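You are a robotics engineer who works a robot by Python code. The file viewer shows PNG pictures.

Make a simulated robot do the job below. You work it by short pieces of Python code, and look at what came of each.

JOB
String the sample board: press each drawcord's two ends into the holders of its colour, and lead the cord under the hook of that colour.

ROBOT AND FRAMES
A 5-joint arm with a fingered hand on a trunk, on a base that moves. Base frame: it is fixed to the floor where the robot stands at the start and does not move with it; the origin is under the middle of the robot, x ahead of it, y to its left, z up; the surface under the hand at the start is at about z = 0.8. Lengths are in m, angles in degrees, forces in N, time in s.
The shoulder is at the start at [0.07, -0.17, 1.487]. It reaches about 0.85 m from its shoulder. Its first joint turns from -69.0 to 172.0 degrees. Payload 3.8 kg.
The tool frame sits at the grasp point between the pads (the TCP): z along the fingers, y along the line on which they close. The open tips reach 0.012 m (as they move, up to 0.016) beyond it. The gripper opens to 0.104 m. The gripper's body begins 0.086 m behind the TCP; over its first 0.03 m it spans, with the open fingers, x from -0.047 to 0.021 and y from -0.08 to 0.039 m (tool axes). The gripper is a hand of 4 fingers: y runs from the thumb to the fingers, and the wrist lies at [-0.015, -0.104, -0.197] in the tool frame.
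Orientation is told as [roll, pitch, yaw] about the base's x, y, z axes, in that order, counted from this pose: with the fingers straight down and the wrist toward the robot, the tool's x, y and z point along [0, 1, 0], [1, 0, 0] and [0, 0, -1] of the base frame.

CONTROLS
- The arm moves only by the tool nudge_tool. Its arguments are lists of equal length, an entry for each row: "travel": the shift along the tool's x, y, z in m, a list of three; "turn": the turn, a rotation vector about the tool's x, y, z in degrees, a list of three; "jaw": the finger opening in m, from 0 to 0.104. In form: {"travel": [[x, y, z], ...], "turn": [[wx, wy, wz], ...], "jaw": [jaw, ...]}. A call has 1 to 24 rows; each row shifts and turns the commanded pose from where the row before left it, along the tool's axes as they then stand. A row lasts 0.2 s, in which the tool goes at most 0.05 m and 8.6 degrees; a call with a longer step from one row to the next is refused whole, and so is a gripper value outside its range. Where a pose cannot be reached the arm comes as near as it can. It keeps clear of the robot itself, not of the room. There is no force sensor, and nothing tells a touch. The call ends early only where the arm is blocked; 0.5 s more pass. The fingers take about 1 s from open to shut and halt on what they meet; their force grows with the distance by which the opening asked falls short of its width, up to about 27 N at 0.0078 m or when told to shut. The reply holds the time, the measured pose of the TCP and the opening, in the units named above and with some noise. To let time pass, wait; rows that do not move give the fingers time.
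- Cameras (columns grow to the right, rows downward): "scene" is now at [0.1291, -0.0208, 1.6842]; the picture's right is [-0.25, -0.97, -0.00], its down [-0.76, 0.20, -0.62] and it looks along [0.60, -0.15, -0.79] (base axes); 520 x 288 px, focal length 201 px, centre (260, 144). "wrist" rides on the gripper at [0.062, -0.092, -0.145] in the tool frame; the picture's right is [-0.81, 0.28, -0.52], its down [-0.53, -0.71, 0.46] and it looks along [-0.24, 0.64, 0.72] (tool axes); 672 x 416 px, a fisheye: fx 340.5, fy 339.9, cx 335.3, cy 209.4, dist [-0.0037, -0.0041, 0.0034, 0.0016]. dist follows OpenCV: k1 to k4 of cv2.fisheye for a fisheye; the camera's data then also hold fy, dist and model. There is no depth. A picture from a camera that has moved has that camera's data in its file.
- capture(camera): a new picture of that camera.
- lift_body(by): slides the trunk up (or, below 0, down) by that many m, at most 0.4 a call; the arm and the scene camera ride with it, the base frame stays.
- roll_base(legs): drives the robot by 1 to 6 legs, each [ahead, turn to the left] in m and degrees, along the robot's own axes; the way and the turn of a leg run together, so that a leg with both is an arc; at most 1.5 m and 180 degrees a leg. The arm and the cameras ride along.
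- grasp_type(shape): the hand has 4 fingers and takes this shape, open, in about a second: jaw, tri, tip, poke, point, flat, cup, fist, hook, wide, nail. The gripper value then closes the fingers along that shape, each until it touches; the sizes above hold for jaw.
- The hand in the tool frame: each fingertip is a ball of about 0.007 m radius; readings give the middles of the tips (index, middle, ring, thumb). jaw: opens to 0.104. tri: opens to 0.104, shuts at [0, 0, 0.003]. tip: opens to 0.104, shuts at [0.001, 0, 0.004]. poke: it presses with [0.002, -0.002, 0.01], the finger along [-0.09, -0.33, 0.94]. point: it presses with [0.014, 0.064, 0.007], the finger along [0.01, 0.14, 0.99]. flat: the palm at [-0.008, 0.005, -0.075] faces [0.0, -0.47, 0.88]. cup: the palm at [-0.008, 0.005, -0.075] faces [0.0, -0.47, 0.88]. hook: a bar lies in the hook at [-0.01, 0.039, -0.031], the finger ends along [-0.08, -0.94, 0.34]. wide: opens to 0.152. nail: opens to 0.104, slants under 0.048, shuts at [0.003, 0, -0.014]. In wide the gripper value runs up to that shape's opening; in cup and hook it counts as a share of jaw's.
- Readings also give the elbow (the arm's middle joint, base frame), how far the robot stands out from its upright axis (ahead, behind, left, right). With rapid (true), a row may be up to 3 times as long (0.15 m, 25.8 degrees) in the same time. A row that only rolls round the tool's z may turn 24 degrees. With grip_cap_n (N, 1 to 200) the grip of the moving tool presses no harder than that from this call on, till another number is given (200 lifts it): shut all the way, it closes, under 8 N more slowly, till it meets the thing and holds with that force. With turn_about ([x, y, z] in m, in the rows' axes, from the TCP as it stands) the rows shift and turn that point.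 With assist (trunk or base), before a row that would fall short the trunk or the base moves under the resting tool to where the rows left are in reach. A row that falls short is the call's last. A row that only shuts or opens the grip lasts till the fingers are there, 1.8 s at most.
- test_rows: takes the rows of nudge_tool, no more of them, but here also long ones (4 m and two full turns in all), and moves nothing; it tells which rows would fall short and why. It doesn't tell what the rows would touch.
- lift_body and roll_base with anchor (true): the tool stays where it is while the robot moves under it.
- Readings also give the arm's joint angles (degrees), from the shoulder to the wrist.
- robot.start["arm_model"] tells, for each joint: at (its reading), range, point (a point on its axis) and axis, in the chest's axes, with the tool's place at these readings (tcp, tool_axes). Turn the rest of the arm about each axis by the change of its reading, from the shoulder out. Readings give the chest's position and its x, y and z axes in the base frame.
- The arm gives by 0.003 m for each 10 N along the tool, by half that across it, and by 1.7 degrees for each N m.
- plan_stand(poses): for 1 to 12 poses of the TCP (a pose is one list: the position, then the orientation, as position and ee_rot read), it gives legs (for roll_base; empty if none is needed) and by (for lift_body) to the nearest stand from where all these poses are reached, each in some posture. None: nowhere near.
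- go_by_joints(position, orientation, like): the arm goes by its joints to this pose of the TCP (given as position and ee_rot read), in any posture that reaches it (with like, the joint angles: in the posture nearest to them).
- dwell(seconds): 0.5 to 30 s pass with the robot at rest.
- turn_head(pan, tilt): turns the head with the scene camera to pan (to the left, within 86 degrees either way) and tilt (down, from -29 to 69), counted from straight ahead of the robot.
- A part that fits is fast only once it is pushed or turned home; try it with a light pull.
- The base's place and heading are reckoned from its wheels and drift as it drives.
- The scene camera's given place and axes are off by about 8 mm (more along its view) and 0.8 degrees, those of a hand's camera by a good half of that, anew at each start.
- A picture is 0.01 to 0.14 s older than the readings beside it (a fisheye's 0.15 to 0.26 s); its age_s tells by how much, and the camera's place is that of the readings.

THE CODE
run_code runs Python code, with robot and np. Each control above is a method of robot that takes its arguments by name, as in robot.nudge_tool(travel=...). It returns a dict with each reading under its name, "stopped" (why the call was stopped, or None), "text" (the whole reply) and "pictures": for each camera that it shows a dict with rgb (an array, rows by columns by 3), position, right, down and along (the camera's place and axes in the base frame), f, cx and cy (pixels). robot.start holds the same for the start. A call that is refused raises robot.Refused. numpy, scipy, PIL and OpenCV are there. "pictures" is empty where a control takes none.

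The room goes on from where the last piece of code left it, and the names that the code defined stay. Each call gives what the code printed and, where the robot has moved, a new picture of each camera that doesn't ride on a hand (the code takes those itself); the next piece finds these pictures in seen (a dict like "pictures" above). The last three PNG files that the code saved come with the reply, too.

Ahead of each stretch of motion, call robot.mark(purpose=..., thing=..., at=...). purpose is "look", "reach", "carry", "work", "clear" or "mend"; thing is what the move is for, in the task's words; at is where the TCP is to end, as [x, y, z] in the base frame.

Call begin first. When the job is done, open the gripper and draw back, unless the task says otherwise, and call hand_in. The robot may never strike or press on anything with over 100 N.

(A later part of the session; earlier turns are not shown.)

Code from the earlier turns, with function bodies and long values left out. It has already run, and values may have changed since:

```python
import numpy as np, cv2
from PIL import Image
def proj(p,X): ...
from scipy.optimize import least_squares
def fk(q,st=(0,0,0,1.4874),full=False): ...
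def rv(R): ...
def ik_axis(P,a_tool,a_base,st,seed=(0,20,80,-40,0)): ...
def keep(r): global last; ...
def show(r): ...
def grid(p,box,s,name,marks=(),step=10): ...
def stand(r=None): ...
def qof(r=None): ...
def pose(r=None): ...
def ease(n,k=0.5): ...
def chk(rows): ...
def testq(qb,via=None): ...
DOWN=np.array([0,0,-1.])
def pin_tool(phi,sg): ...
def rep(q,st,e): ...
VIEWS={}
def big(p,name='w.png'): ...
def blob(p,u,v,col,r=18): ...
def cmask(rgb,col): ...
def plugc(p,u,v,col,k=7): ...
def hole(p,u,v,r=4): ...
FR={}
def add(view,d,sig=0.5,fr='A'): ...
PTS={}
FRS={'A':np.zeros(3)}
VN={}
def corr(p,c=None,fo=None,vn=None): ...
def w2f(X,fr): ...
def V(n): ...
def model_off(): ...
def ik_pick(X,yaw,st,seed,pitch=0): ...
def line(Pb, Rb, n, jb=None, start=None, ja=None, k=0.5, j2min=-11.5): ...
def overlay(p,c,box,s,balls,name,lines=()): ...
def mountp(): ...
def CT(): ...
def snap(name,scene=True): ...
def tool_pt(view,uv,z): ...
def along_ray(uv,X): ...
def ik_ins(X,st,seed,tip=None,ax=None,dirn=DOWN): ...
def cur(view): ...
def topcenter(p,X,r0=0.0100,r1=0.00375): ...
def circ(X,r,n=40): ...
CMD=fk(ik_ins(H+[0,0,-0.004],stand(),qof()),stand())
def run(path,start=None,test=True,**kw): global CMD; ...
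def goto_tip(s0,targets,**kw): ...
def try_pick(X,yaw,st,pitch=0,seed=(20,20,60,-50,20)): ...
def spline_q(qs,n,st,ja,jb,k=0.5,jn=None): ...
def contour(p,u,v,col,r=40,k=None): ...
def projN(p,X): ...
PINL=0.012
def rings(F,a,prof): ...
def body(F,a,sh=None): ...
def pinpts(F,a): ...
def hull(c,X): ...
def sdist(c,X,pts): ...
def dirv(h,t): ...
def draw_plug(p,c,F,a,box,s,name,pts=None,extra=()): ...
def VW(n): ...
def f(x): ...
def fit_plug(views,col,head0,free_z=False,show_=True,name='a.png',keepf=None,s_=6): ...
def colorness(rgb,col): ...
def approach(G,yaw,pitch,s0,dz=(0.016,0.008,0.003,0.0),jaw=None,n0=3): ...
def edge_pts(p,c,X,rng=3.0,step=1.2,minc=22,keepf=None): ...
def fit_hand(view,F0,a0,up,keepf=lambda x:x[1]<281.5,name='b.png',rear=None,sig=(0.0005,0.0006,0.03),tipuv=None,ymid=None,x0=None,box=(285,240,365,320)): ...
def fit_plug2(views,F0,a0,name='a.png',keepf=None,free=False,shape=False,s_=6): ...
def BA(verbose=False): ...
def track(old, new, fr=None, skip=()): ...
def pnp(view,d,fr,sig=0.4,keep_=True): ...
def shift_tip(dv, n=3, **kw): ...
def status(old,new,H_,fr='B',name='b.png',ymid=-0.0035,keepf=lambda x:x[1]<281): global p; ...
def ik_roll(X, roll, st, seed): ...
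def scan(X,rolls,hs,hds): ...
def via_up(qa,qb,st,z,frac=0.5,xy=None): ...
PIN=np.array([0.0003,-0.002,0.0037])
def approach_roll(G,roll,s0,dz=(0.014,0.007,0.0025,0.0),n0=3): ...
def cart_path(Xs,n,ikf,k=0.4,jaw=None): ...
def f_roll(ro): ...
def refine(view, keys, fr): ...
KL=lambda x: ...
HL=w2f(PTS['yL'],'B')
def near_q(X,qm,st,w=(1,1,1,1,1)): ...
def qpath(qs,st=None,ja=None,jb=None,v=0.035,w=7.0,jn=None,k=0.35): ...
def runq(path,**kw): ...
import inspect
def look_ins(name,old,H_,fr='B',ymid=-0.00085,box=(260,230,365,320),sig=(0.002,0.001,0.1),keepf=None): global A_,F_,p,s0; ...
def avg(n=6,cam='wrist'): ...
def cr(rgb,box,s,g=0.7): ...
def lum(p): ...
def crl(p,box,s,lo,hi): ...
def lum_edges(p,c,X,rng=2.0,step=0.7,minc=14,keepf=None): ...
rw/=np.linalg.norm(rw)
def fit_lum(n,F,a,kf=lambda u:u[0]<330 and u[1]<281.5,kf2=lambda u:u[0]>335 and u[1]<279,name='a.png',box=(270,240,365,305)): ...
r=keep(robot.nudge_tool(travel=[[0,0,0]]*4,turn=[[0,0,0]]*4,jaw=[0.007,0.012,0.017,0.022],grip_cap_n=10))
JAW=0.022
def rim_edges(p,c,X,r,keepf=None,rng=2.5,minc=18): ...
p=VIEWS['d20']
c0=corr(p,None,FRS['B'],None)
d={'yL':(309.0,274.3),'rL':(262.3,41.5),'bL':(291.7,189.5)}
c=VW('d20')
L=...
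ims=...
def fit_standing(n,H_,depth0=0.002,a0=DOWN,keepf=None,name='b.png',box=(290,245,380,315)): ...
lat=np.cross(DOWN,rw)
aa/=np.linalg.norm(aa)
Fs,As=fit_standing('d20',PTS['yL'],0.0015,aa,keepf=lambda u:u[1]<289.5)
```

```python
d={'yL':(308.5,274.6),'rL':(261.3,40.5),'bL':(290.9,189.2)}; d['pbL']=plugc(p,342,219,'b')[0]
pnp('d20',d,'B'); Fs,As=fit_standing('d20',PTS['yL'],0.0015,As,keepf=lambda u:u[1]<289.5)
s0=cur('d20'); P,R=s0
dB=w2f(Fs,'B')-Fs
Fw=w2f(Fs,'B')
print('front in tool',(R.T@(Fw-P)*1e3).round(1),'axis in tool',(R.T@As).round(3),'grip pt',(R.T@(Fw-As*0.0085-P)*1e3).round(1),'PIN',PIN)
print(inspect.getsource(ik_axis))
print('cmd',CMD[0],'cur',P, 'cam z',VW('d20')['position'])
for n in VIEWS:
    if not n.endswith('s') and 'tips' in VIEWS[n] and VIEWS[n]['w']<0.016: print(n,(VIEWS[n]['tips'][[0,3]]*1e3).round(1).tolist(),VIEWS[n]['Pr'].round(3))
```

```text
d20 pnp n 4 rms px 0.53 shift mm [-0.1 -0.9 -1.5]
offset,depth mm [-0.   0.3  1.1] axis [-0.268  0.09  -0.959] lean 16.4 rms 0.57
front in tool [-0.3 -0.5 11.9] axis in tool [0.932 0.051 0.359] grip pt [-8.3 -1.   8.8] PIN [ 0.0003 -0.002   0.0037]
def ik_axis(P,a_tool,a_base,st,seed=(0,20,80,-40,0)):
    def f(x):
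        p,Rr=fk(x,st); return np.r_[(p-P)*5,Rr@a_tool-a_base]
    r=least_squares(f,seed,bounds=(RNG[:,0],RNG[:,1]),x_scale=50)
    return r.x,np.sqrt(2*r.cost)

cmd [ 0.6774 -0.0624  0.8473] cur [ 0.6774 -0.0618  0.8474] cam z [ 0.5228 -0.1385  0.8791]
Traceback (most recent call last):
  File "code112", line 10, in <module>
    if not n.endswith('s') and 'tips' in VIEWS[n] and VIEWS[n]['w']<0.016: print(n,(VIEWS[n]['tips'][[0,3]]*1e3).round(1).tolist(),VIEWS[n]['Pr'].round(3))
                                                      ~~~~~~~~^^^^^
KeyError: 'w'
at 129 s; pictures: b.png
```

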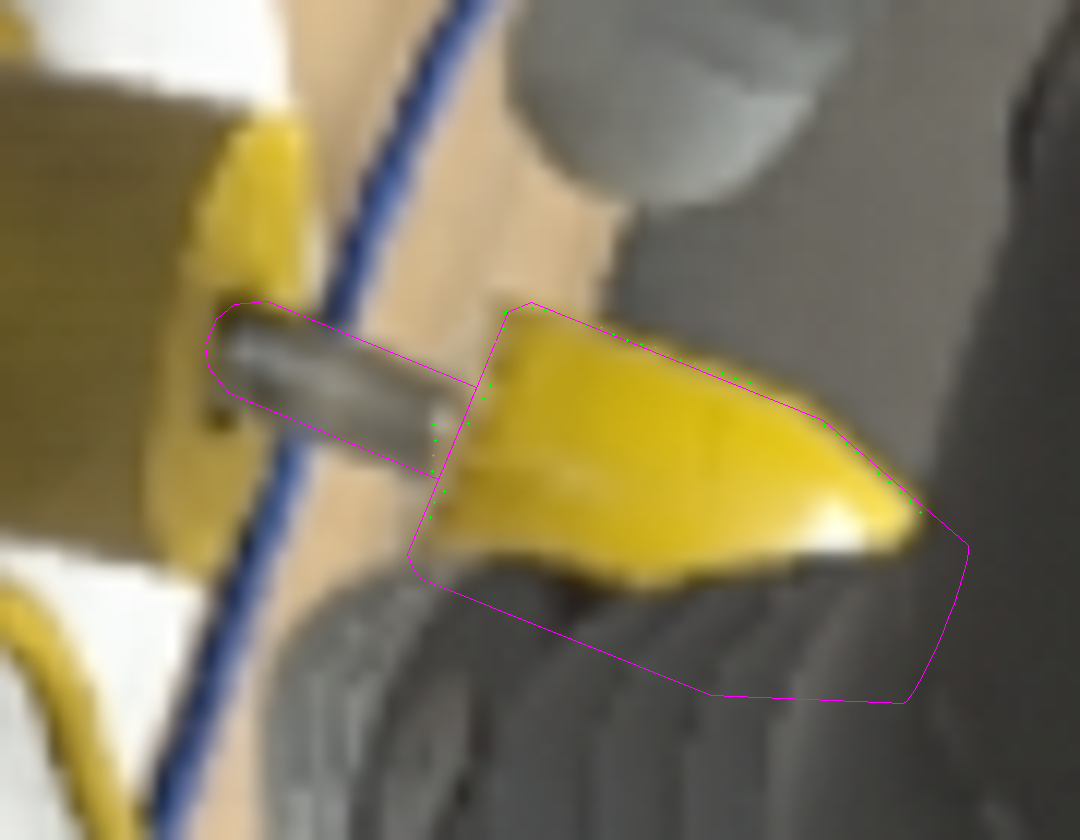

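```python
MID=np.array([0.0013,-0.00085,0.0036])
AT=np.array([0.783,0.0,0.622]); AT/=np.linalg.norm(AT); UPT=np.array([AT[2],0,-AT[0]])
st=stand(); G=Fw-As*0.008
q=ik_ins(G,st,qof(),tip=MID+UPT*0.0003,ax=AT,dirn=As); print(rep(q,st,0))
q0=ik_ins(P+R@MID,st,qof(),tip=MID,ax=AT,dirn=R@AT)
path=[]; qq=q0
X0=P+R@MID; d0=R@AT
for s in ease(4,0.5):
    dd=d0+(As-d0)*s; dd/=np.linalg.norm(dd)
    qq=ik_ins(X0+(G-X0)*s,st,qq,tip=MID+UPT*0.0003*s,ax=AT,dirn=dd); path.append((*fk(qq,st),JAW)); print(rep(qq,st,0))
run(path,start=s0)
p=snap('d21'); big(p); grid(p,(255,225,385,345),9,'a.png')
```

```text
q[ 17  -2  94 -61 -51] e[-35  -1  76] elbow[ 0.34 -0.31  0.95] wrist z 1.02 
Traceback (most recent call last):
  File "code113", line 10, in <module>
    qq=ik_ins(X0+(G-X0)*s,st,qq,tip=MID+UPT*0.0003*s,ax=AT,dirn=dd); path.append((*fk(qq,st),JAW)); print(rep(qq,st,0))
  File "code45", line 13, in ik_ins
    r=least_squares(f,np.clip(seed,RNG[:,0]+.01,RNG[:,1]-.01),bounds=(RNG[:,0],RNG[:,1]),x_scale=50); assert r.cost<1e-8,r.cost
                                                                                                             ^^^^^^^^^^^
AssertionError: 0.619407015777649
at 129 s; pictures: none, as the robot has not moved
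```

```python
import types
gl=set()
for k,f in list(globals().items()):
    if isinstance(f,types.FunctionType) and f.__code__.co_filename.startswith('code'):
        def names(co):
            s=set(co.co_names)
            for c_ in co.co_consts:
                if isinstance(c_,types.CodeType): s|=names(c_)
            return s
        gl|={n for n in names(f.__code__) if n in globals() and not isinstance(globals()[n],(types.FunctionType,types.ModuleType,type))}
print(sorted(gl))
print(robot.start['arm_model'])
```

```text
['AX', 'AXT', 'A_', 'CAL', 'CMD', 'F', 'FR', 'FRS', 'FT', 'F_', 'GROUPS', 'JAW', 'JI', 'LOG', 'OBS', 'PIN', 'PINL', 'PINR', 'PT', 'PTS', 'R00', 'RB', 'RM', 'RNG', 'SH', 'T0', 'TH', 'TIP', 'TM', 'TOBS', 'UP', 'VIEWS', 'VN', 'VSIG', 'W2', 'ZP', 'a', 'c_', 'e1', 'e2', 'last', 'p', 'q0', 'ray', 'robot', 's0', 'x', 'x0', 'y0']
{'at': [-53.0, 73.33, 0.0, 97.27, 0.0, -7.28, 73.33], 'range': [[-66.0, 170.0], [-23.0, 147.0], [0.0, 0.0], [2.0, 144.0], [0.0, 0.0], [-115.0, 115.0], [-172.0, 172.0]], 'point': [[0.07, -0.1, 0.0001], [0.07, -0.1691, 0.0001], [0.0467, -0.2667, -0.0174], [0.0101, -0.4944, -0.0821], [0.0624, -0.5116, -0.16], [0.183, -0.4883, -0.3085], [0.2161, -0.4883, -0.3524]], 'axis': [[0.0, -1.0, 0.0003], [-0.6018, 0.0002, 0.7986], [0.0, 0.0, 0.0], [0.7651, -0.2867, 0.5766], [0.0, 0.0, 0.0], [0.7651, -0.2867, 0.5766], [0.6018, -0.0003, -0.7986]], 'slides': [False, False, False, False, False, False, False], 'tcp': [0.2875, -0.4733, -0.5058], 'tool_axes': [[0.0, 1.0, -0.0004], [1.0, 0.0, 0.0], [0.0, -0.0004, -1.0]]}
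at 129 s; pictures: none, as the robot has not moved
```

```python
q0=np.array(robot.start['arm_model']['at'])[[0,1,3,5,6]]
print(q0,fk(qof(),stand())[0],pose()[0])
st=stand(); P,R=s0; path=[]; qq=qof()
X0=P+R@MID; d0=R@AT
for s in ease(4,0.5):
    dd=d0+(As-d0)*s; dd/=np.linalg.norm(dd)
    qq=ik_ins(X0+(G-X0)*s,st,qq,tip=MID+UPT*0.0003*s,ax=AT,dirn=dd); path.append((*fk(qq,st),JAW)); print(rep(qq,st,0))
run(path,start=s0)
p=snap('d21'); big(p); grid(p,(255,225,385,345),9,'a.png')
```

```text
[-53.    73.33  97.27  -7.28  73.33] [ 0.6777 -0.0629  0.8474] [ 0.6778 -0.063   0.8484]
q[ 10  -4  96 -47 -65] e[-50  -2  84] elbow[ 0.31 -0.33  0.93] wrist z 0.98 
q[ 13  -3  96 -52 -60] e[-44  -2  81] elbow[ 0.32 -0.32  0.94] wrist z 1.00 
q[ 15  -2  95 -57 -54] e[-39  -2  78] elbow[ 0.33 -0.31  0.94] wrist z 1.01 
q[ 17  -2  94 -61 -51] e[-35  -1  76] elbow[ 0.34 -0.31  0.95] wrist z 1.02 
t 130.1 P [0.6883, -0.0641, 0.85] e [-35.2, -1.0, 76.1] w 0.0241 q [17.6, -1.7, 93.4, -61.0, -51.0] base [0.0901, -0.3046, 37.2] h 1.2597 stopped None
d21 reading - camera-derived TCP (mm) [-1.212  -1.334  -0.5861] deg [0.1847 0.0446 0.0722]
at 130 s; pictures: scene, w.png, a.png
```

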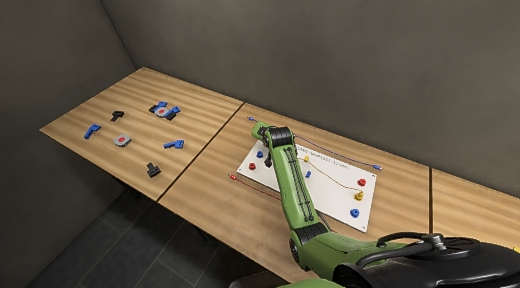

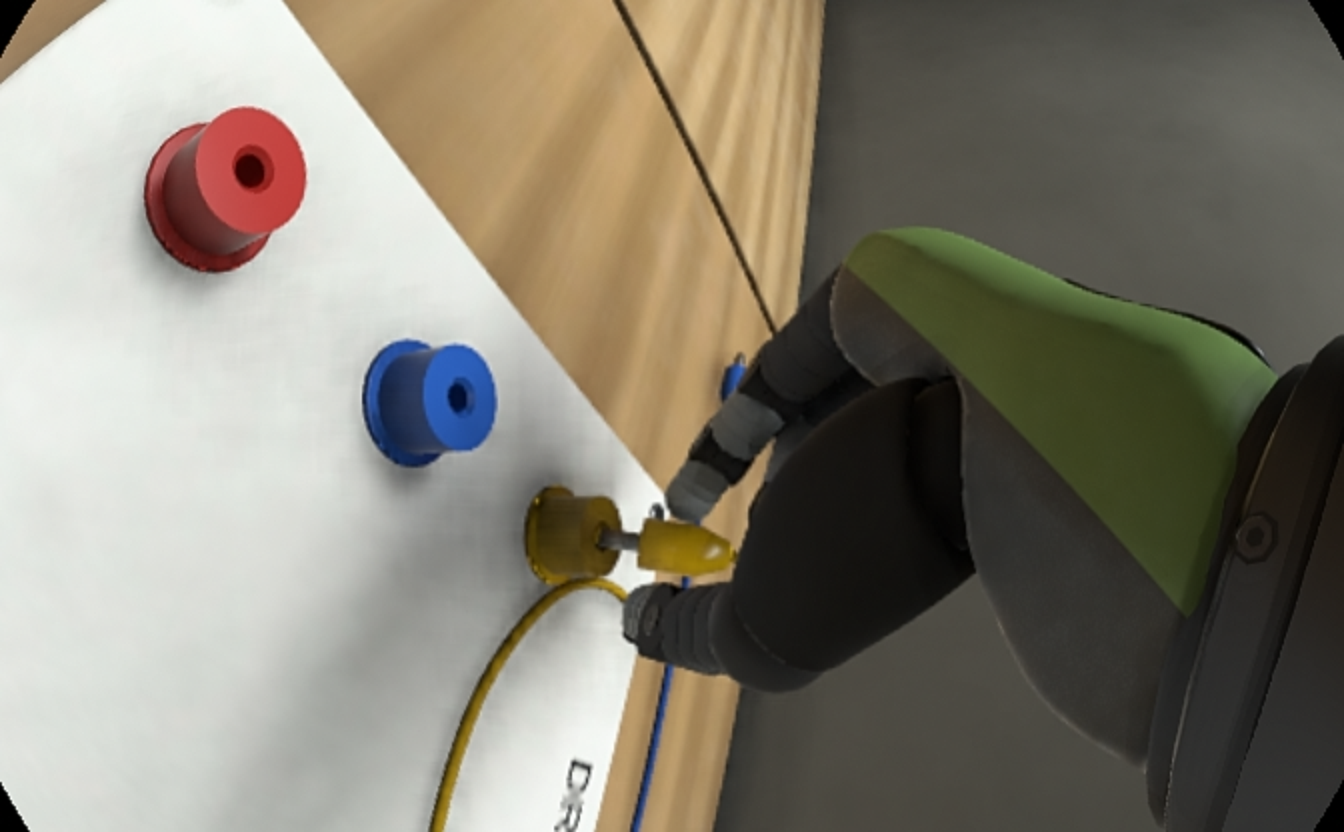

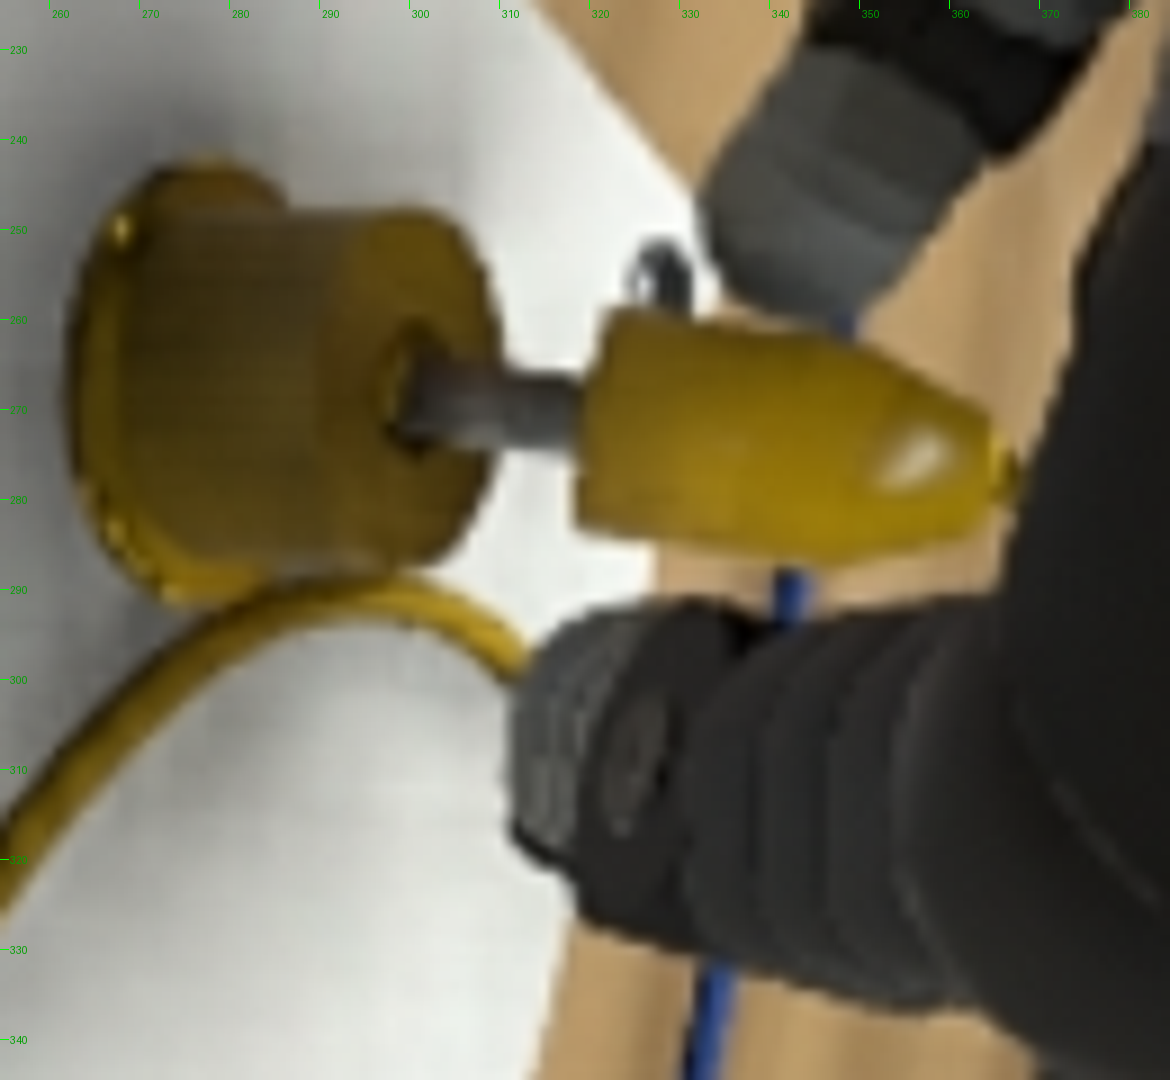

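```python
p=VIEWS['d21']
d={'yL':(300.0,267.3),'rL':(125.3,84.0),'bL':(229.7,198.3),'s1':(328,256)}
pnp('d21',d,'B'); c=VW('d21'); L=[]
for k in ['yL','bL','rL']:
    X=PTS[k]; L+=[(circ(X,0.011),(0,255,0)),(circ(X,0.004),(0,255,255))]
ims=[np.array(overlay(p,c,(int(d[k][0])-40,int(d[k][1])-40,int(d[k][0])+32,int(d[k][1])+40),6,[],None,L)) for k in ['yL','bL','rL']]
Image.fromarray(np.hstack(ims)).save('a.png')
def fit_free(ns,F,a,keepfs,name='b.png',box=(290,245,380,305)):
    x=np.r_[F,a[0]/-a[2],a[1]/-a[2]]
    def un(x):
        a=np.array([x[3],x[4],-1.]); return x[:3],a/np.linalg.norm(a)
    for rng in (4,3,2,2):
        obs=[edge_pts(VIEWS[n],VW(n),body(*un(x)),rng,keepf=k) for n,k in zip(ns,keepfs)]
        x=least_squares(lambda x:np.concatenate([sdist(VW(n),body(*un(x)),o) for n,o in zip(ns,obs)]),x,x_scale=[1e-3]*3+[.03,.03],loss='soft_l1',f_scale=0.5).x
    F,a=un(x); print('axis',a.round(3),'lean',np.degrees(np.arccos(-a[2])).round(1),'rms',[np.std(sdist(VW(n),body(F,a),o)).round(2) for n,o in zip(ns,obs)])
    Image.fromarray(np.vstack([np.array(draw_plug(VIEWS[n],VW(n),F,a,box,9,None,o)) for n,o in zip(ns,obs)])).save(name)
    return F,a
F2,A2=fit_free(['d20','d21'],Fs,As,[lambda u:u[1]<289.5 and u[0]<364,lambda u:u[0]<364])
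print('tip - hole',(F2+A2*PINL-PTS['yL'])*1e3)
F1,A1=fit_standing('d21',PTS['yL'],0.0015,As,keepf=lambda u:u[0]<364,name=None)
s0=cur('d21'); P,R=s0
for F_,A_ in ((F2,A2),(F1,A1),(Fs,As)):
    Fw=w2f(F_,'B'); print('grip pt-MID in tool',(R.T@(Fw-A_*0.008-P)*1e3-MID*1e3).round(1),'up',((R.T@(Fw-A_*0.008-P)-MID)@UPT*1e3).round(1),'axis',(R.T@A_).round(3))
```

```text
d21 pnp n 4 rms px 0.32 shift mm [-1.  -0.6  0.4]
axis [-0.374  0.012 -0.928] lean 21.9 rms [np.float64(0.6), np.float64(0.53)]
tip - hole [-0.6468 -0.2719 -0.4303]
offset,depth mm [-3.4  0.8 -4.4] axis [-0.088  0.2   -0.976] lean 12.6 rms 0.93
grip pt-MID in tool [-1.1  1.9  0.2] up -0.9 axis [ 0.835 -0.092  0.543]
grip pt-MID in tool [ 1.2 -3.4 -8.6] up 7.4 axis [0.676 0.158 0.72 ]
grip pt-MID in tool [ 0.1  0.6 -0.7] up 0.6 axis [0.785 0.008 0.619]
at 130 s; pictures: a.png, b.png
```

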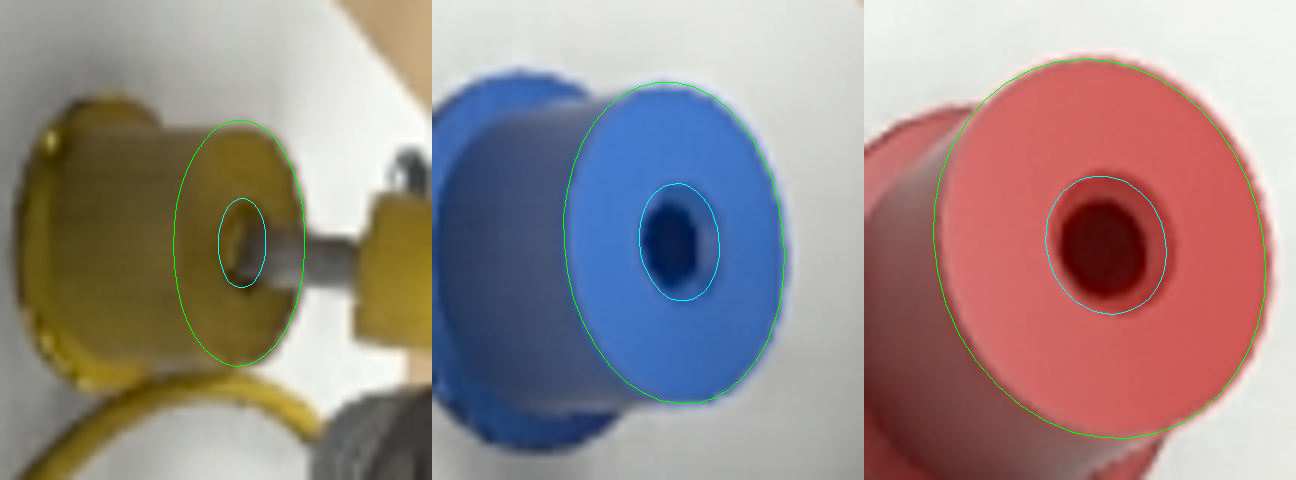

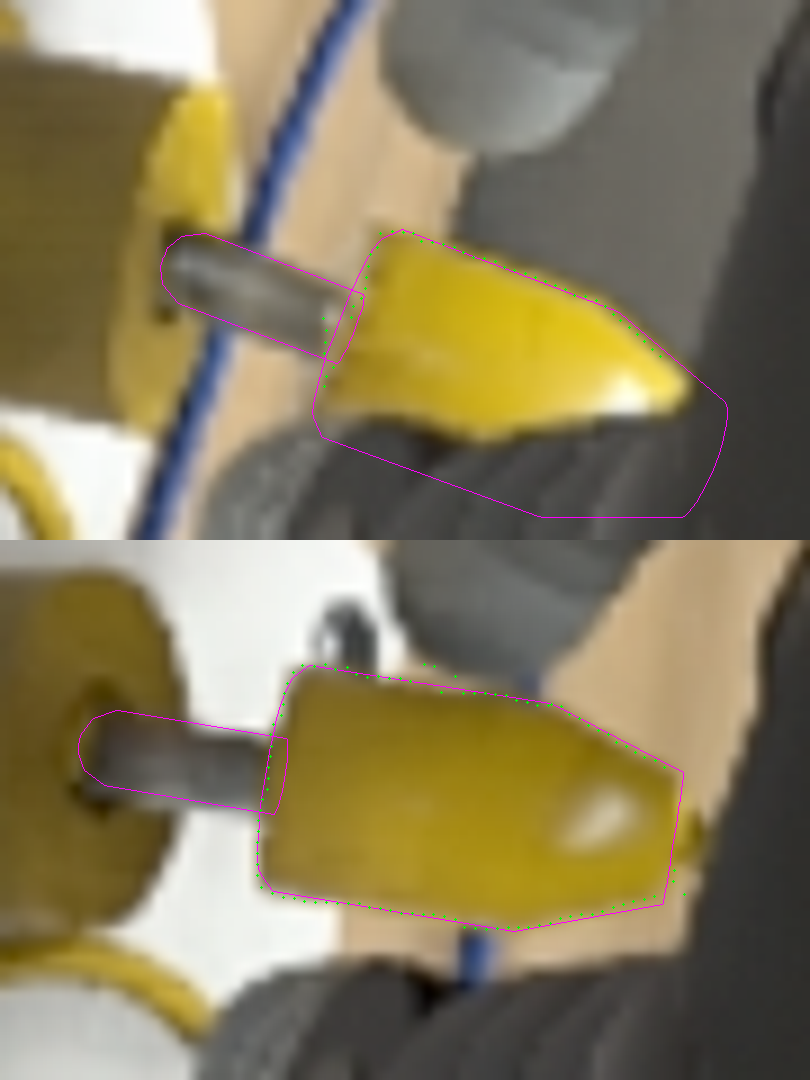

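```python
st=stand(); Fw=w2f(F2,'B'); G=Fw-A2*0.008; path=[]; qq=qof()
X0=P+R@MID; d0=R@AT
for s in ease(3,0.5):
    dd=d0+(A2-d0)*s; dd/=np.linalg.norm(dd)
    qq=ik_ins(X0+(G-X0)*s,st,qq,tip=MID+UPT*0.0005*s,ax=AT,dirn=dd); path.append((*fk(qq,st),JAW))
print(rep(qq,st,0))
run(path,start=s0)
p=snap('d22'); pnp('d22',track('d21','d22',skip=('yL','s1')),'B'); grid(p,(255,225,385,345),9,'a.png')
c=VW('d22'); draw_plug(p,c,F2,A2,(290,245,380,305),10,'b.png',np.zeros((0,2)))
s0=cur('d22'); P,R=s0
print('grip pt-MID in tool',(R.T@(G-P)*1e3-MID*1e3).round(1),'up',((R.T@(G-P)-MID)@UPT*1e3).round(1),'axis',(R.T@A2).round(3))
```

```text
q[ 23  -2  89 -70 -50] e[-30   5  76] elbow[ 0.37 -0.29  0.96] wrist z 1.04 
t 131.1 P [0.6919, -0.0607, 0.8513] e [-30.0, 4.8, 75.7] w 0.0241 q [22.9, -1.5, 89.2, -69.7, -49.9] base [0.0902, -0.3046, 37.2] h 1.2597 stopped None
d22 reading - camera-derived TCP (mm) [ 1.0359 -0.8611  0.7541] deg [-0.0262  0.0328  0.0098]
d22 pnp n 2 rms px 0.16 shift mm [ 0.1 -1.6  1. ]
grip pt-MID in tool [ 0.2 -0.1 -0.4] up 0.5 axis [ 0.782 -0.003  0.623]
at 131 s; pictures: scene, a.png, b.png
```

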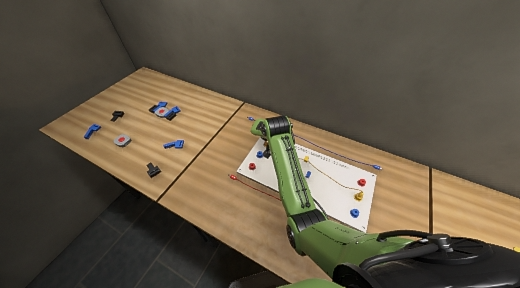

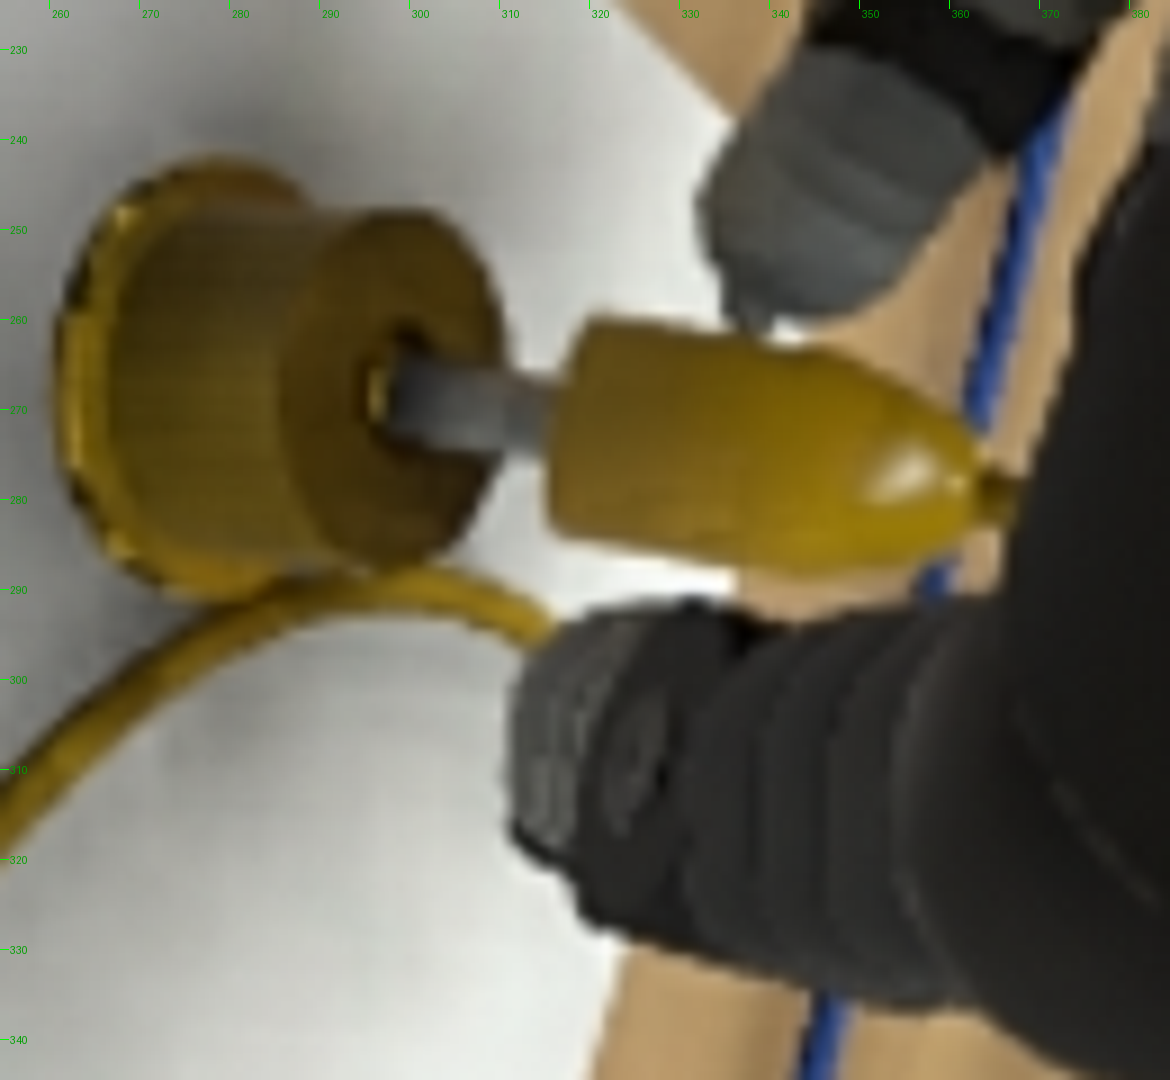

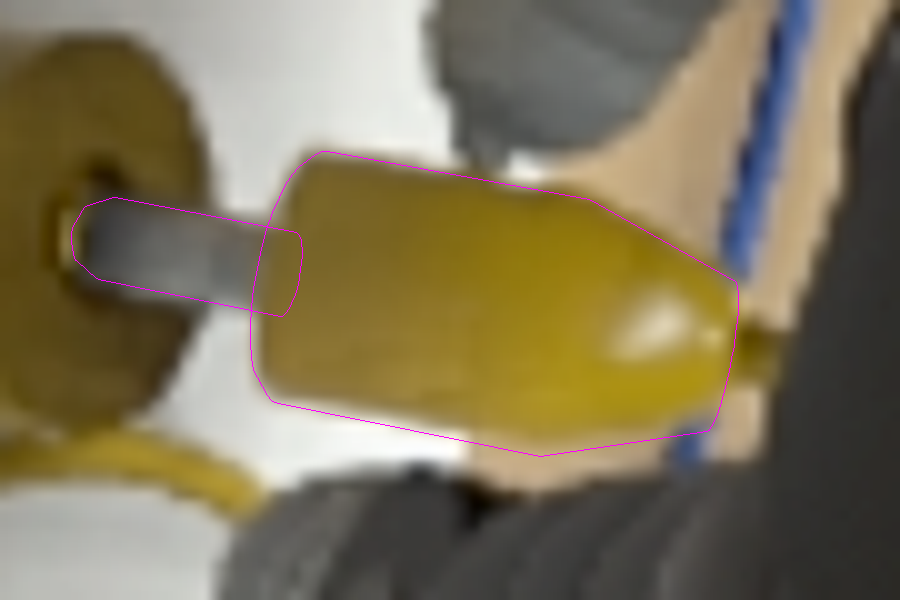

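```python
def rim_pnp(view,keys,fr='B',extra=None,keepfs={},name=None,rng=2.5):
    # refine a view's pose from the outlines of the holders' top rims
    p=VIEWS[view]; x=VN.get(view,np.zeros(6)).copy()
    def hol(X): return np.array(circ(X,0.011,60)+circ(X-[0,0,0.012],0.011,60))
    for rg in (rng,2,1.5):
        c=corr(p,None,FRS[fr],x); obs=[]
        for k in keys:
            X=PTS[k]; Xr=np.array(circ(X,0.011,60)); kf=keepfs.get(k)
            pts=edge_pts(p,c,Xr,rg,minc=14,keepf=lambda u:3<u[0]<668 and 3<u[1]<412 and (kf is None or kf(u)))
            if len(pts): obs.append((Xr,pts))
        def f(x):
            c=corr(p,None,FRS[fr],x[:6]); r=[(sdist(c,Xr,pts)-x[6])/1.2 for Xr,pts in obs]+[x[:3]/0.002,x[3:6]/0.0013,[x[6]/0.2]]
            if extra: r.append(((projN(c,np.array([PTS[k] for k in extra]))-np.array(list(extra.values())))/0.4).ravel())
            return np.concatenate(r)
        sol=least_squares(f,np.r_[x,0],x_scale=[1e-3]*6+[0.3],loss='soft_l1',f_scale=0.5); x=sol.x[:6]
    VN[view]=x; FR[view]=fr; c=corr(p,None,FRS[fr],x)
    print(view,'rim pnp',[(len(pts),np.std(sdist(c,Xr,pts)).round(2)) for Xr,pts in obs],'bias',sol.x[6].round(2),'shift',(x[3:]*1e3).round(1),np.degrees(x[:3]).round(2))
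    add(view,{k:proj(c,PTS[k]) for k in keys},0.6,fr)
    if name:
        L=[]
        for k in keys: L+=[(circ(PTS[k],0.011),(0,255,0)),(circ(PTS[k],0.004),(0,255,255))]
        ims=[]
        for k in keys:
            u,v=proj(c,PTS[k]).astype(int); ims.append(np.array(overlay(p,c,(u-40,v-40,u+36,v+40),5,[],None,L)))
        Image.fromarray(np.hstack(ims)).save(name)
for n in ['d20','d21','d22']: rim_pnp(n,['yL','bL','rL'],name='a.png')
F2,A2=fit_free(['d20','d21','d22'],F2,A2,[lambda u:u[1]<289.5 and u[0]<364 and (u[0]>331),lambda u:u[0]<362,lambda u:u[0]<362])
print('tip - hole',(F2+A2*PINL-PTS['yL'])*1e3)
s0=cur('d22'); P,R=s0; G=w2f(F2,'B')-A2*0.008
print('grip pt-MID in tool',(R.T@(G-P)*1e3-MID*1e3).round(1),'up',((R.T@(G-P)-MID)@UPT*1e3).round(1),'axis',(R.T@A2).round(3))
```

```text
d20 rim pnp [(68, np.float64(0.51)), (66, np.float64(0.4)), (140, np.float64(0.24))] bias -0.04 shift [ 0.2 -1.4 -1.2] [-0.    0.02  0.13]
d21 rim pnp [(46, np.float64(0.44)), (120, np.float64(0.2)), (156, np.float64(0.23))] bias 0.03 shift [-0.9 -1.   0.3] [-0.02 -0.13  0.31]
d22 rim pnp [(65, np.float64(0.27)), (123, np.float64(0.21)), (143, np.float64(0.3))] bias -0.01 shift [-0.1 -1.9  0.9] [-0.01 -0.08  0.11]
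axis [-0.424 -0.023 -0.905] lean 25.1 rms [np.float64(0.18), np.float64(0.28), np.float64(0.29)]
tip - hole [-0.6042 -0.16   -1.1359]
grip pt-MID in tool [-0.2  1.1  1. ] up -0.9 axis [ 0.809 -0.05   0.586]
at 131 s; pictures: a.png, b.png
```

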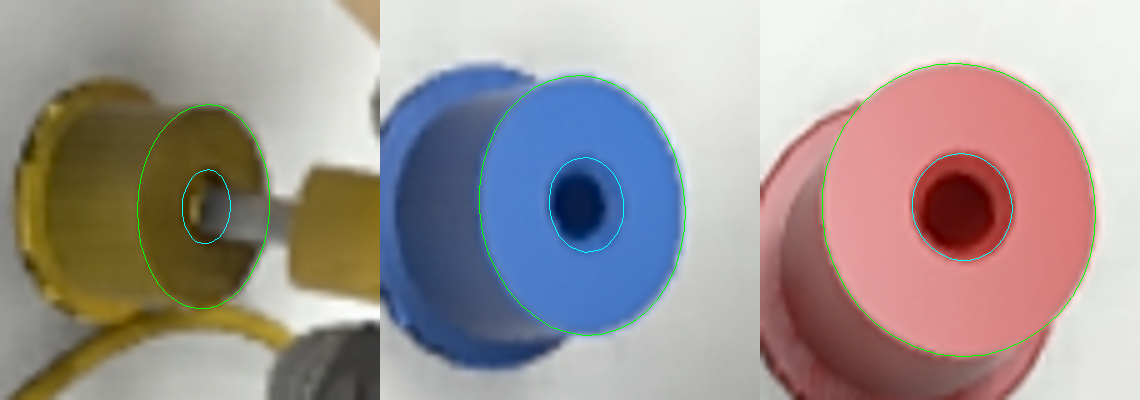

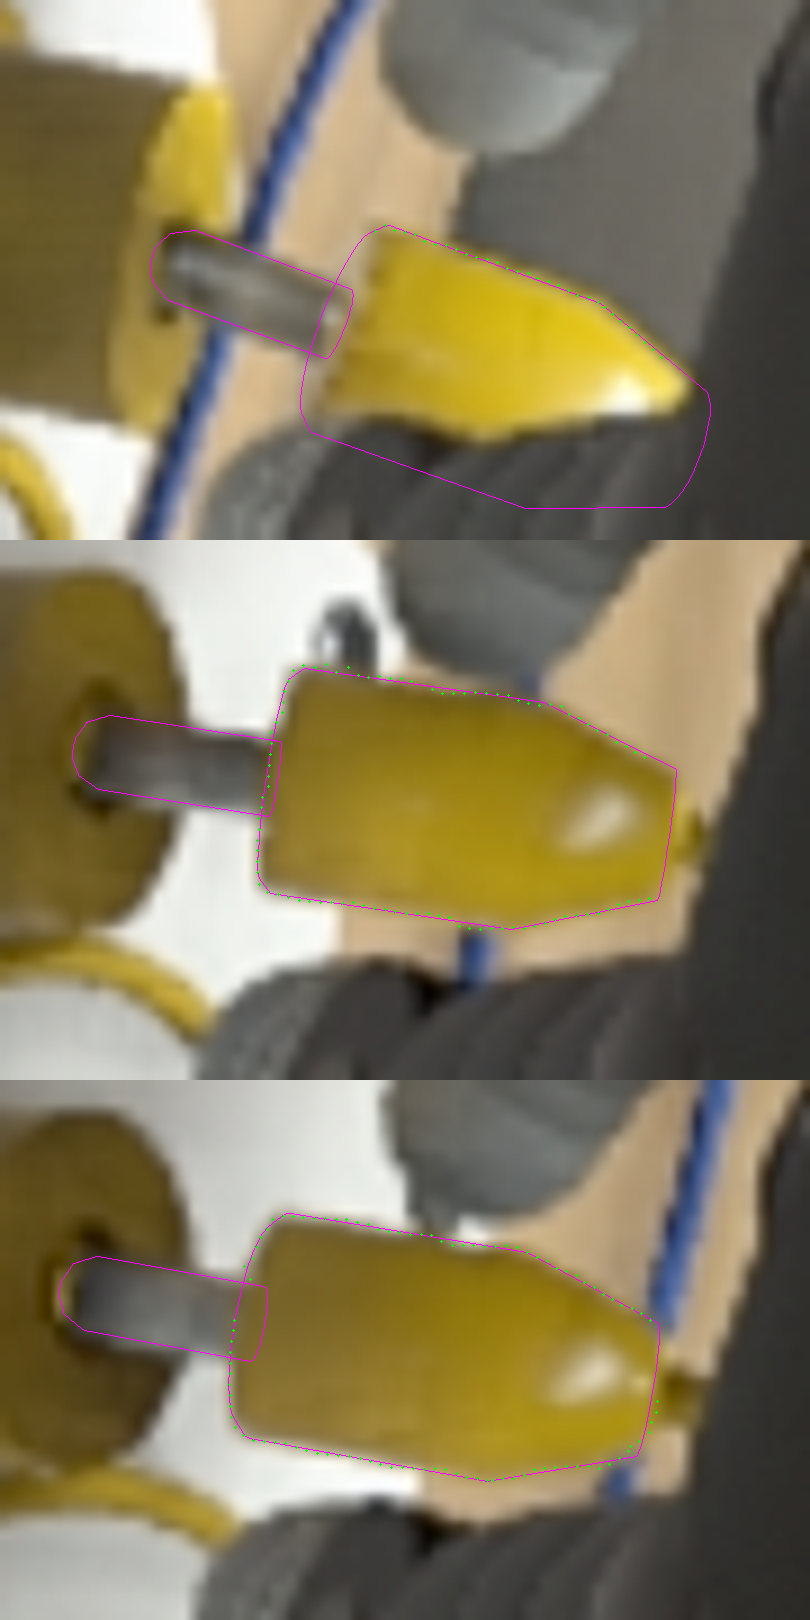

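```python
st=stand(); path=[]; qq=qof(); X0=P+R@MID; d0=R@AT
for s in (0.6,1.0):
    dd=d0+(A2-d0)*s; dd/=np.linalg.norm(dd)
    qq=ik_ins(X0+(G-X0)*s,st,qq,tip=MID+UPT*0.0006*s,ax=AT,dirn=dd); path.append((*fk(qq,st),JAW))
print(rep(qq,st,0)); Pq,Rq=fk(qq,st)
path+=[(Pq,Rq,JAW),(Pq,Rq,0.0),(Pq,Rq,0.0),(Pq,Rq,0.0)]
run(path,start=s0,grip_cap_n=10); JAW=0.0
p=snap('d23'); print(last['fingertips'][0],last['fingertips'][3])
pnp('d23',track('d22','d23',skip=('yL','s1')),'B'); rim_pnp('d23',['yL','bL','rL']); s0=cur('d23'); P,R=s0
Ft=R.T@(w2f(F2,'B')-P); At=R.T@A2; print(Ft*1e3,At)
tips=np.array(last['fingertips']); mid=(tips[0]+tips[3])/2; print('mid',mid*1e3)
UP=UPT.copy()
F_,A_=fit_hand('d23',Ft,At,UP,keepf=KL,ymid=mid[1],sig=(0.001,0.001,0.06),name='b.png')
print('up',(F_-A_*0.008-mid)@UPT*1e3,'tip',((P+R@(F_+A_*PINL)-HL)*1e3).round(1))
```

```text
q[ 26  -1  86 -74 -50] e[-28   8  76] elbow[ 0.38 -0.28  0.97] wrist z 1.04 
t 133.7 P [0.693, -0.0615, 0.8503] e [-27.5, 7.9, 76.0] w 0.014 q [25.7, -1.4, 86.2, -73.7, -49.7] base [0.0902, -0.3046, 37.2] h 1.2597 stopped None
d23 reading - camera-derived TCP (mm) [ 0.6824 -1.4098  0.087 ] deg [ 0.1818 -0.0357  0.0239]
[0.0014, 0.013, 0.0036] [0.0005, -0.0107, 0.0023]
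d23 pnp n 2 rms px 0.09 shift mm [-0.1 -0.5 -0. ]
d23 rim pnp [(59, np.float64(0.42)), (123, np.float64(0.32)), (138, np.float64(0.37))] bias 0.03 shift [ 0.2 -0.5 -0.1] [-0.01  0.05  0.12]
[ 7.6152 -1.1388  7.791 ] [0.7818 0.0052 0.6235]
mid [0.95 1.15 2.95]
d23 d(mm) [-1.1 -1.3 -0.1] deg [ 1.2 -0.7] bias 0.12 centre [-0.7  0.1  1.2] axis [ 0.7741 -0.0149  0.6328] tip [15.9 -0.2 14.8] rms 0.45
up 0.2921769836366549 tip [ 0.4  0.6 -0.4]
at 134 s; pictures: scene, b.png
```

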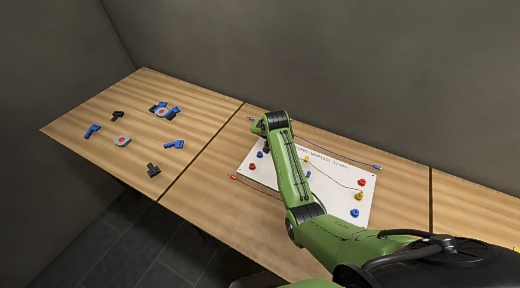

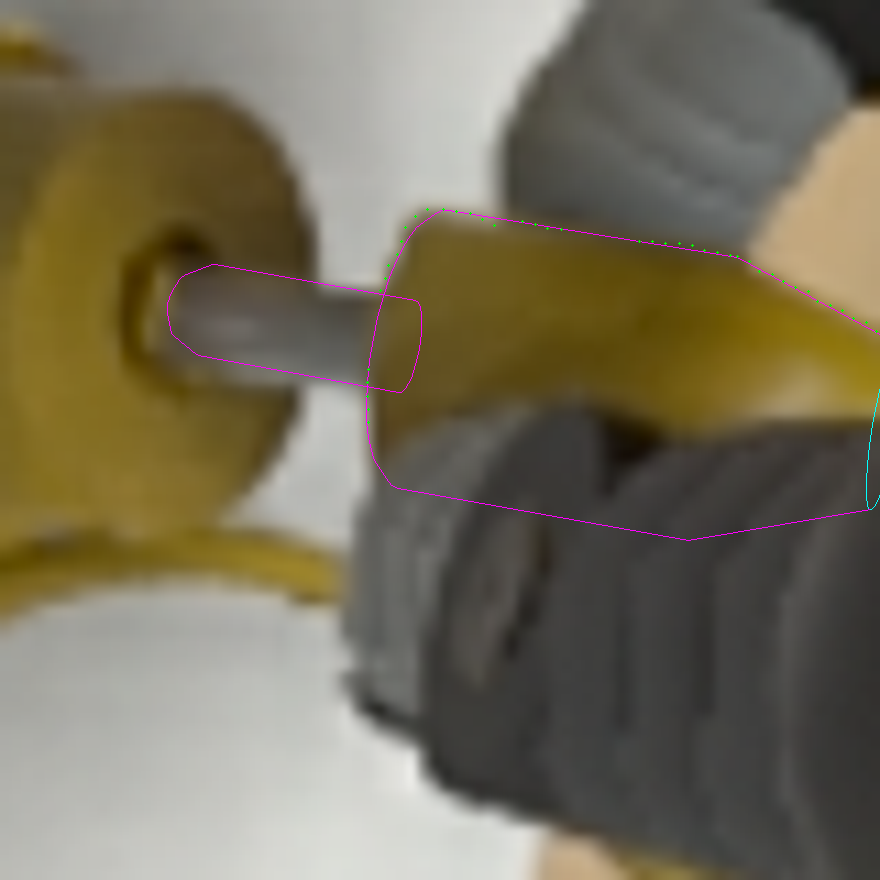

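```python
FT,AXT=F_,A_; TIP=FT+AXT*PINL; YM=mid[1]
robot.mark(purpose='work',thing='yellow drawcord, left end into its holder',at=[0.68,-0.061,0.838])
st=stand(); path=[]; qq=qof(); X0=P+R@TIP; d0=R@AXT; X1=HL+[0,0,0.0]
for s in ease(6,0.5):
    dd=d0+(DOWN-d0)*s; dd/=np.linalg.norm(dd)
    qq=ik_ins(X0+(X1-X0)*s+[0,0,0.0008*np.sin(np.pi*s)],st,qq,dirn=dd); path.append((*fk(qq,st),JAW))
print(rep(qq,st,0))
run(path,start=s0)
p=snap('d24'); VN['d24']=VN['d23']*0; FR['d24']='B'; rim_pnp('d24',['yL','bL','rL'],rng=4,name='a.png'); s0=cur('d24'); P,R=s0
F_,A_=fit_lum('d24',FT,AXT,name='b.png',kf=lambda u:u[0]<335 and u[1]<278,kf2=lambda u:u[0]>338 and u[1]<276)
print('nominal',((P+R@TIP-HL)*1e3).round(1),'tip',((P+R@(F_+A_*PINL)-HL)*1e3).round(1),'axis',R@A_,last['fingertips'][0],last['fingertips'][3])
```

```text
q[ 11  -3  96 -47 -67] e[-51  -1  85] elbow[ 0.31 -0.33  0.93] wrist z 0.99 
t 135.4 P [0.6839, -0.0626, 0.8514] e [-50.8, -1.2, 84.9] w 0.0139 q [10.6, -3.3, 96.5, -46.6, -66.6] base [0.0902, -0.3046, 37.2] h 1.2598 stopped None
d24 reading - camera-derived TCP (mm) [ 0.0842 -0.3408 -1.5701] deg [ 0.1623  0.1224 -0.0616]
d24 rim pnp [(54, np.float64(0.5)), (73, np.float64(0.32)), (121, np.float64(0.16))] bias -0.01 shift [-0.5 -0.4  0.9] [0.02 0.24 0.01]
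d24 axial,lat mm [-0.05 -0.09] turn lat,depth [-1.4 -1.1] axis [ 0.776 -0.045  0.629] rms 0.23
nominal [ 0.4 -0.4  1.5] tip [ 0.3 -1.1  1.5] axis [-0.0071 -0.0266 -0.9996] [0.0014, 0.013, 0.0036] [0.0005, -0.0107, 0.0023]
at 135 s; pictures: scene, a.png, b.png
```

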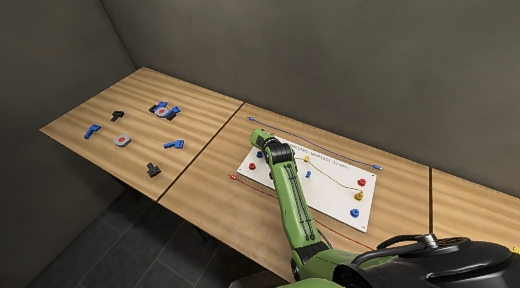

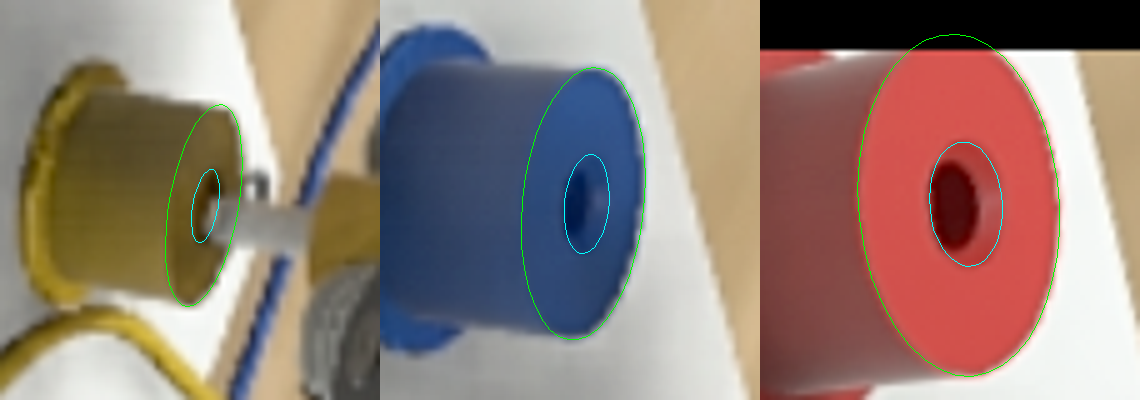

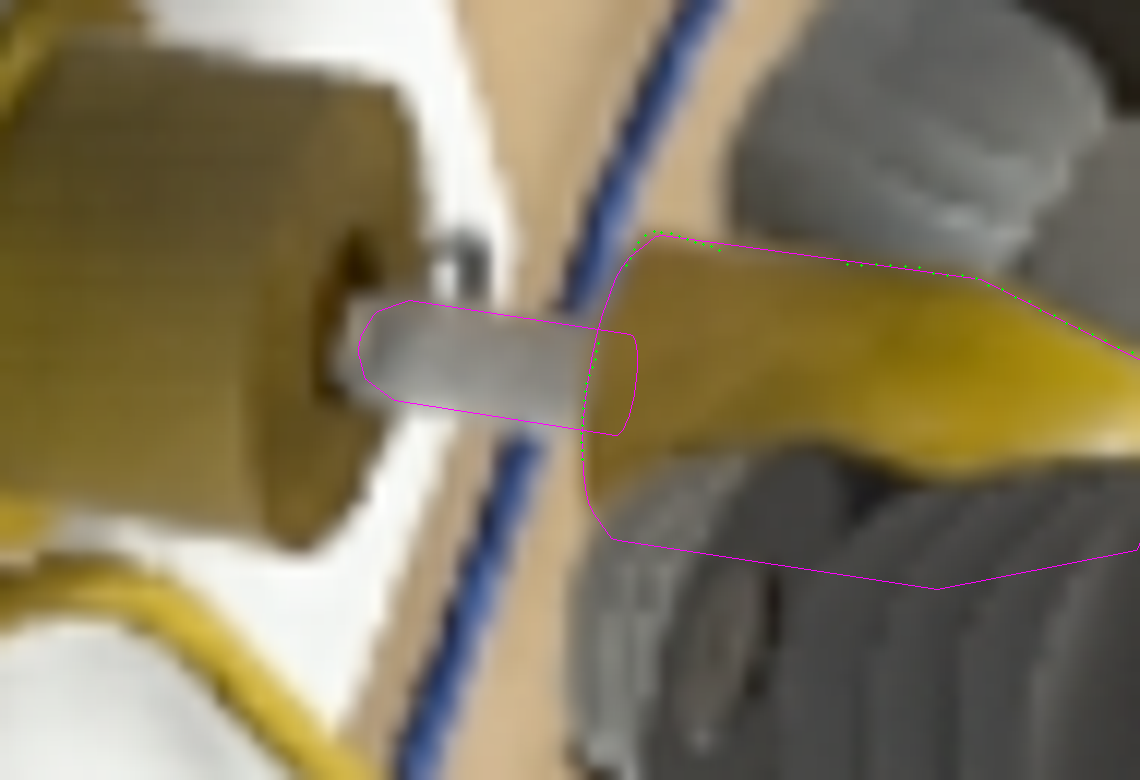

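```python
dv=np.array([-0.0005,0.0012,0])
shift_tip(np.array([dv+[0,0,-0.0003],dv+[0,0,-0.002],dv+[0,0,-0.004],dv+[0,0,-0.005]]))
def lookL(n,H_=None,keys=('yL','bL','rL'),fr='B',kf=lambda u:u[0]<335 and u[1]<278,kf2=lambda u:u[0]>338 and u[1]<276):
    global p,s0,P,R,F_,A_
    p=snap(n); VN[n]=np.zeros(6); FR[n]=fr; rim_pnp(n,list(keys),fr,rng=4); s0=cur(n); P,R=s0
    F_,A_=fit_lum(n,FT,AXT,name='b.png',kf=kf,kf2=kf2)
    print('nominal',((P+R@TIP-H_)*1e3).round(1),'tip',((P+R@(F_+A_*PINL)-H_)*1e3).round(1),'axis',(R@A_).round(3),last['fingertips'][0],last['fingertips'][3],'chest',last['chest axes'][2])
lookL('d25',HL)
```

```text
t 136.5 P [0.6827, -0.0617, 0.849] e [-50.9, -1.4, 85.0] w 0.0139 q [10.5, -3.4, 95.8, -45.7, -66.7] base [0.0901, -0.3046, 37.2] h 1.2598 stopped None
d25 reading - camera-derived TCP (mm) [-0.9731 -0.7514 -0.4123] deg [0.1799 0.006  0.0056]
d25 rim pnp [(41, np.float64(0.42)), (67, np.float64(0.3)), (124, np.float64(0.15))] bias -0.0 shift [-0.8 -0.2 -0. ] [ 0.01 -0.01  0.11]
d25 axial,lat mm [-0.84 -0.26] turn lat,depth [-3.3 -1.3] axis [ 0.766 -0.076  0.638] rms 0.31
nominal [ 0.   1.5 -2.4] tip [ 0.2 -0.1 -1.5] axis [ 0.008 -0.055 -0.998] [0.0014, 0.013, 0.0036] [-0.0002, -0.0113, 0.0022] chest [-0.0002, -0.0002, 1.0]
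at 137 s; pictures: scene, b.png
```

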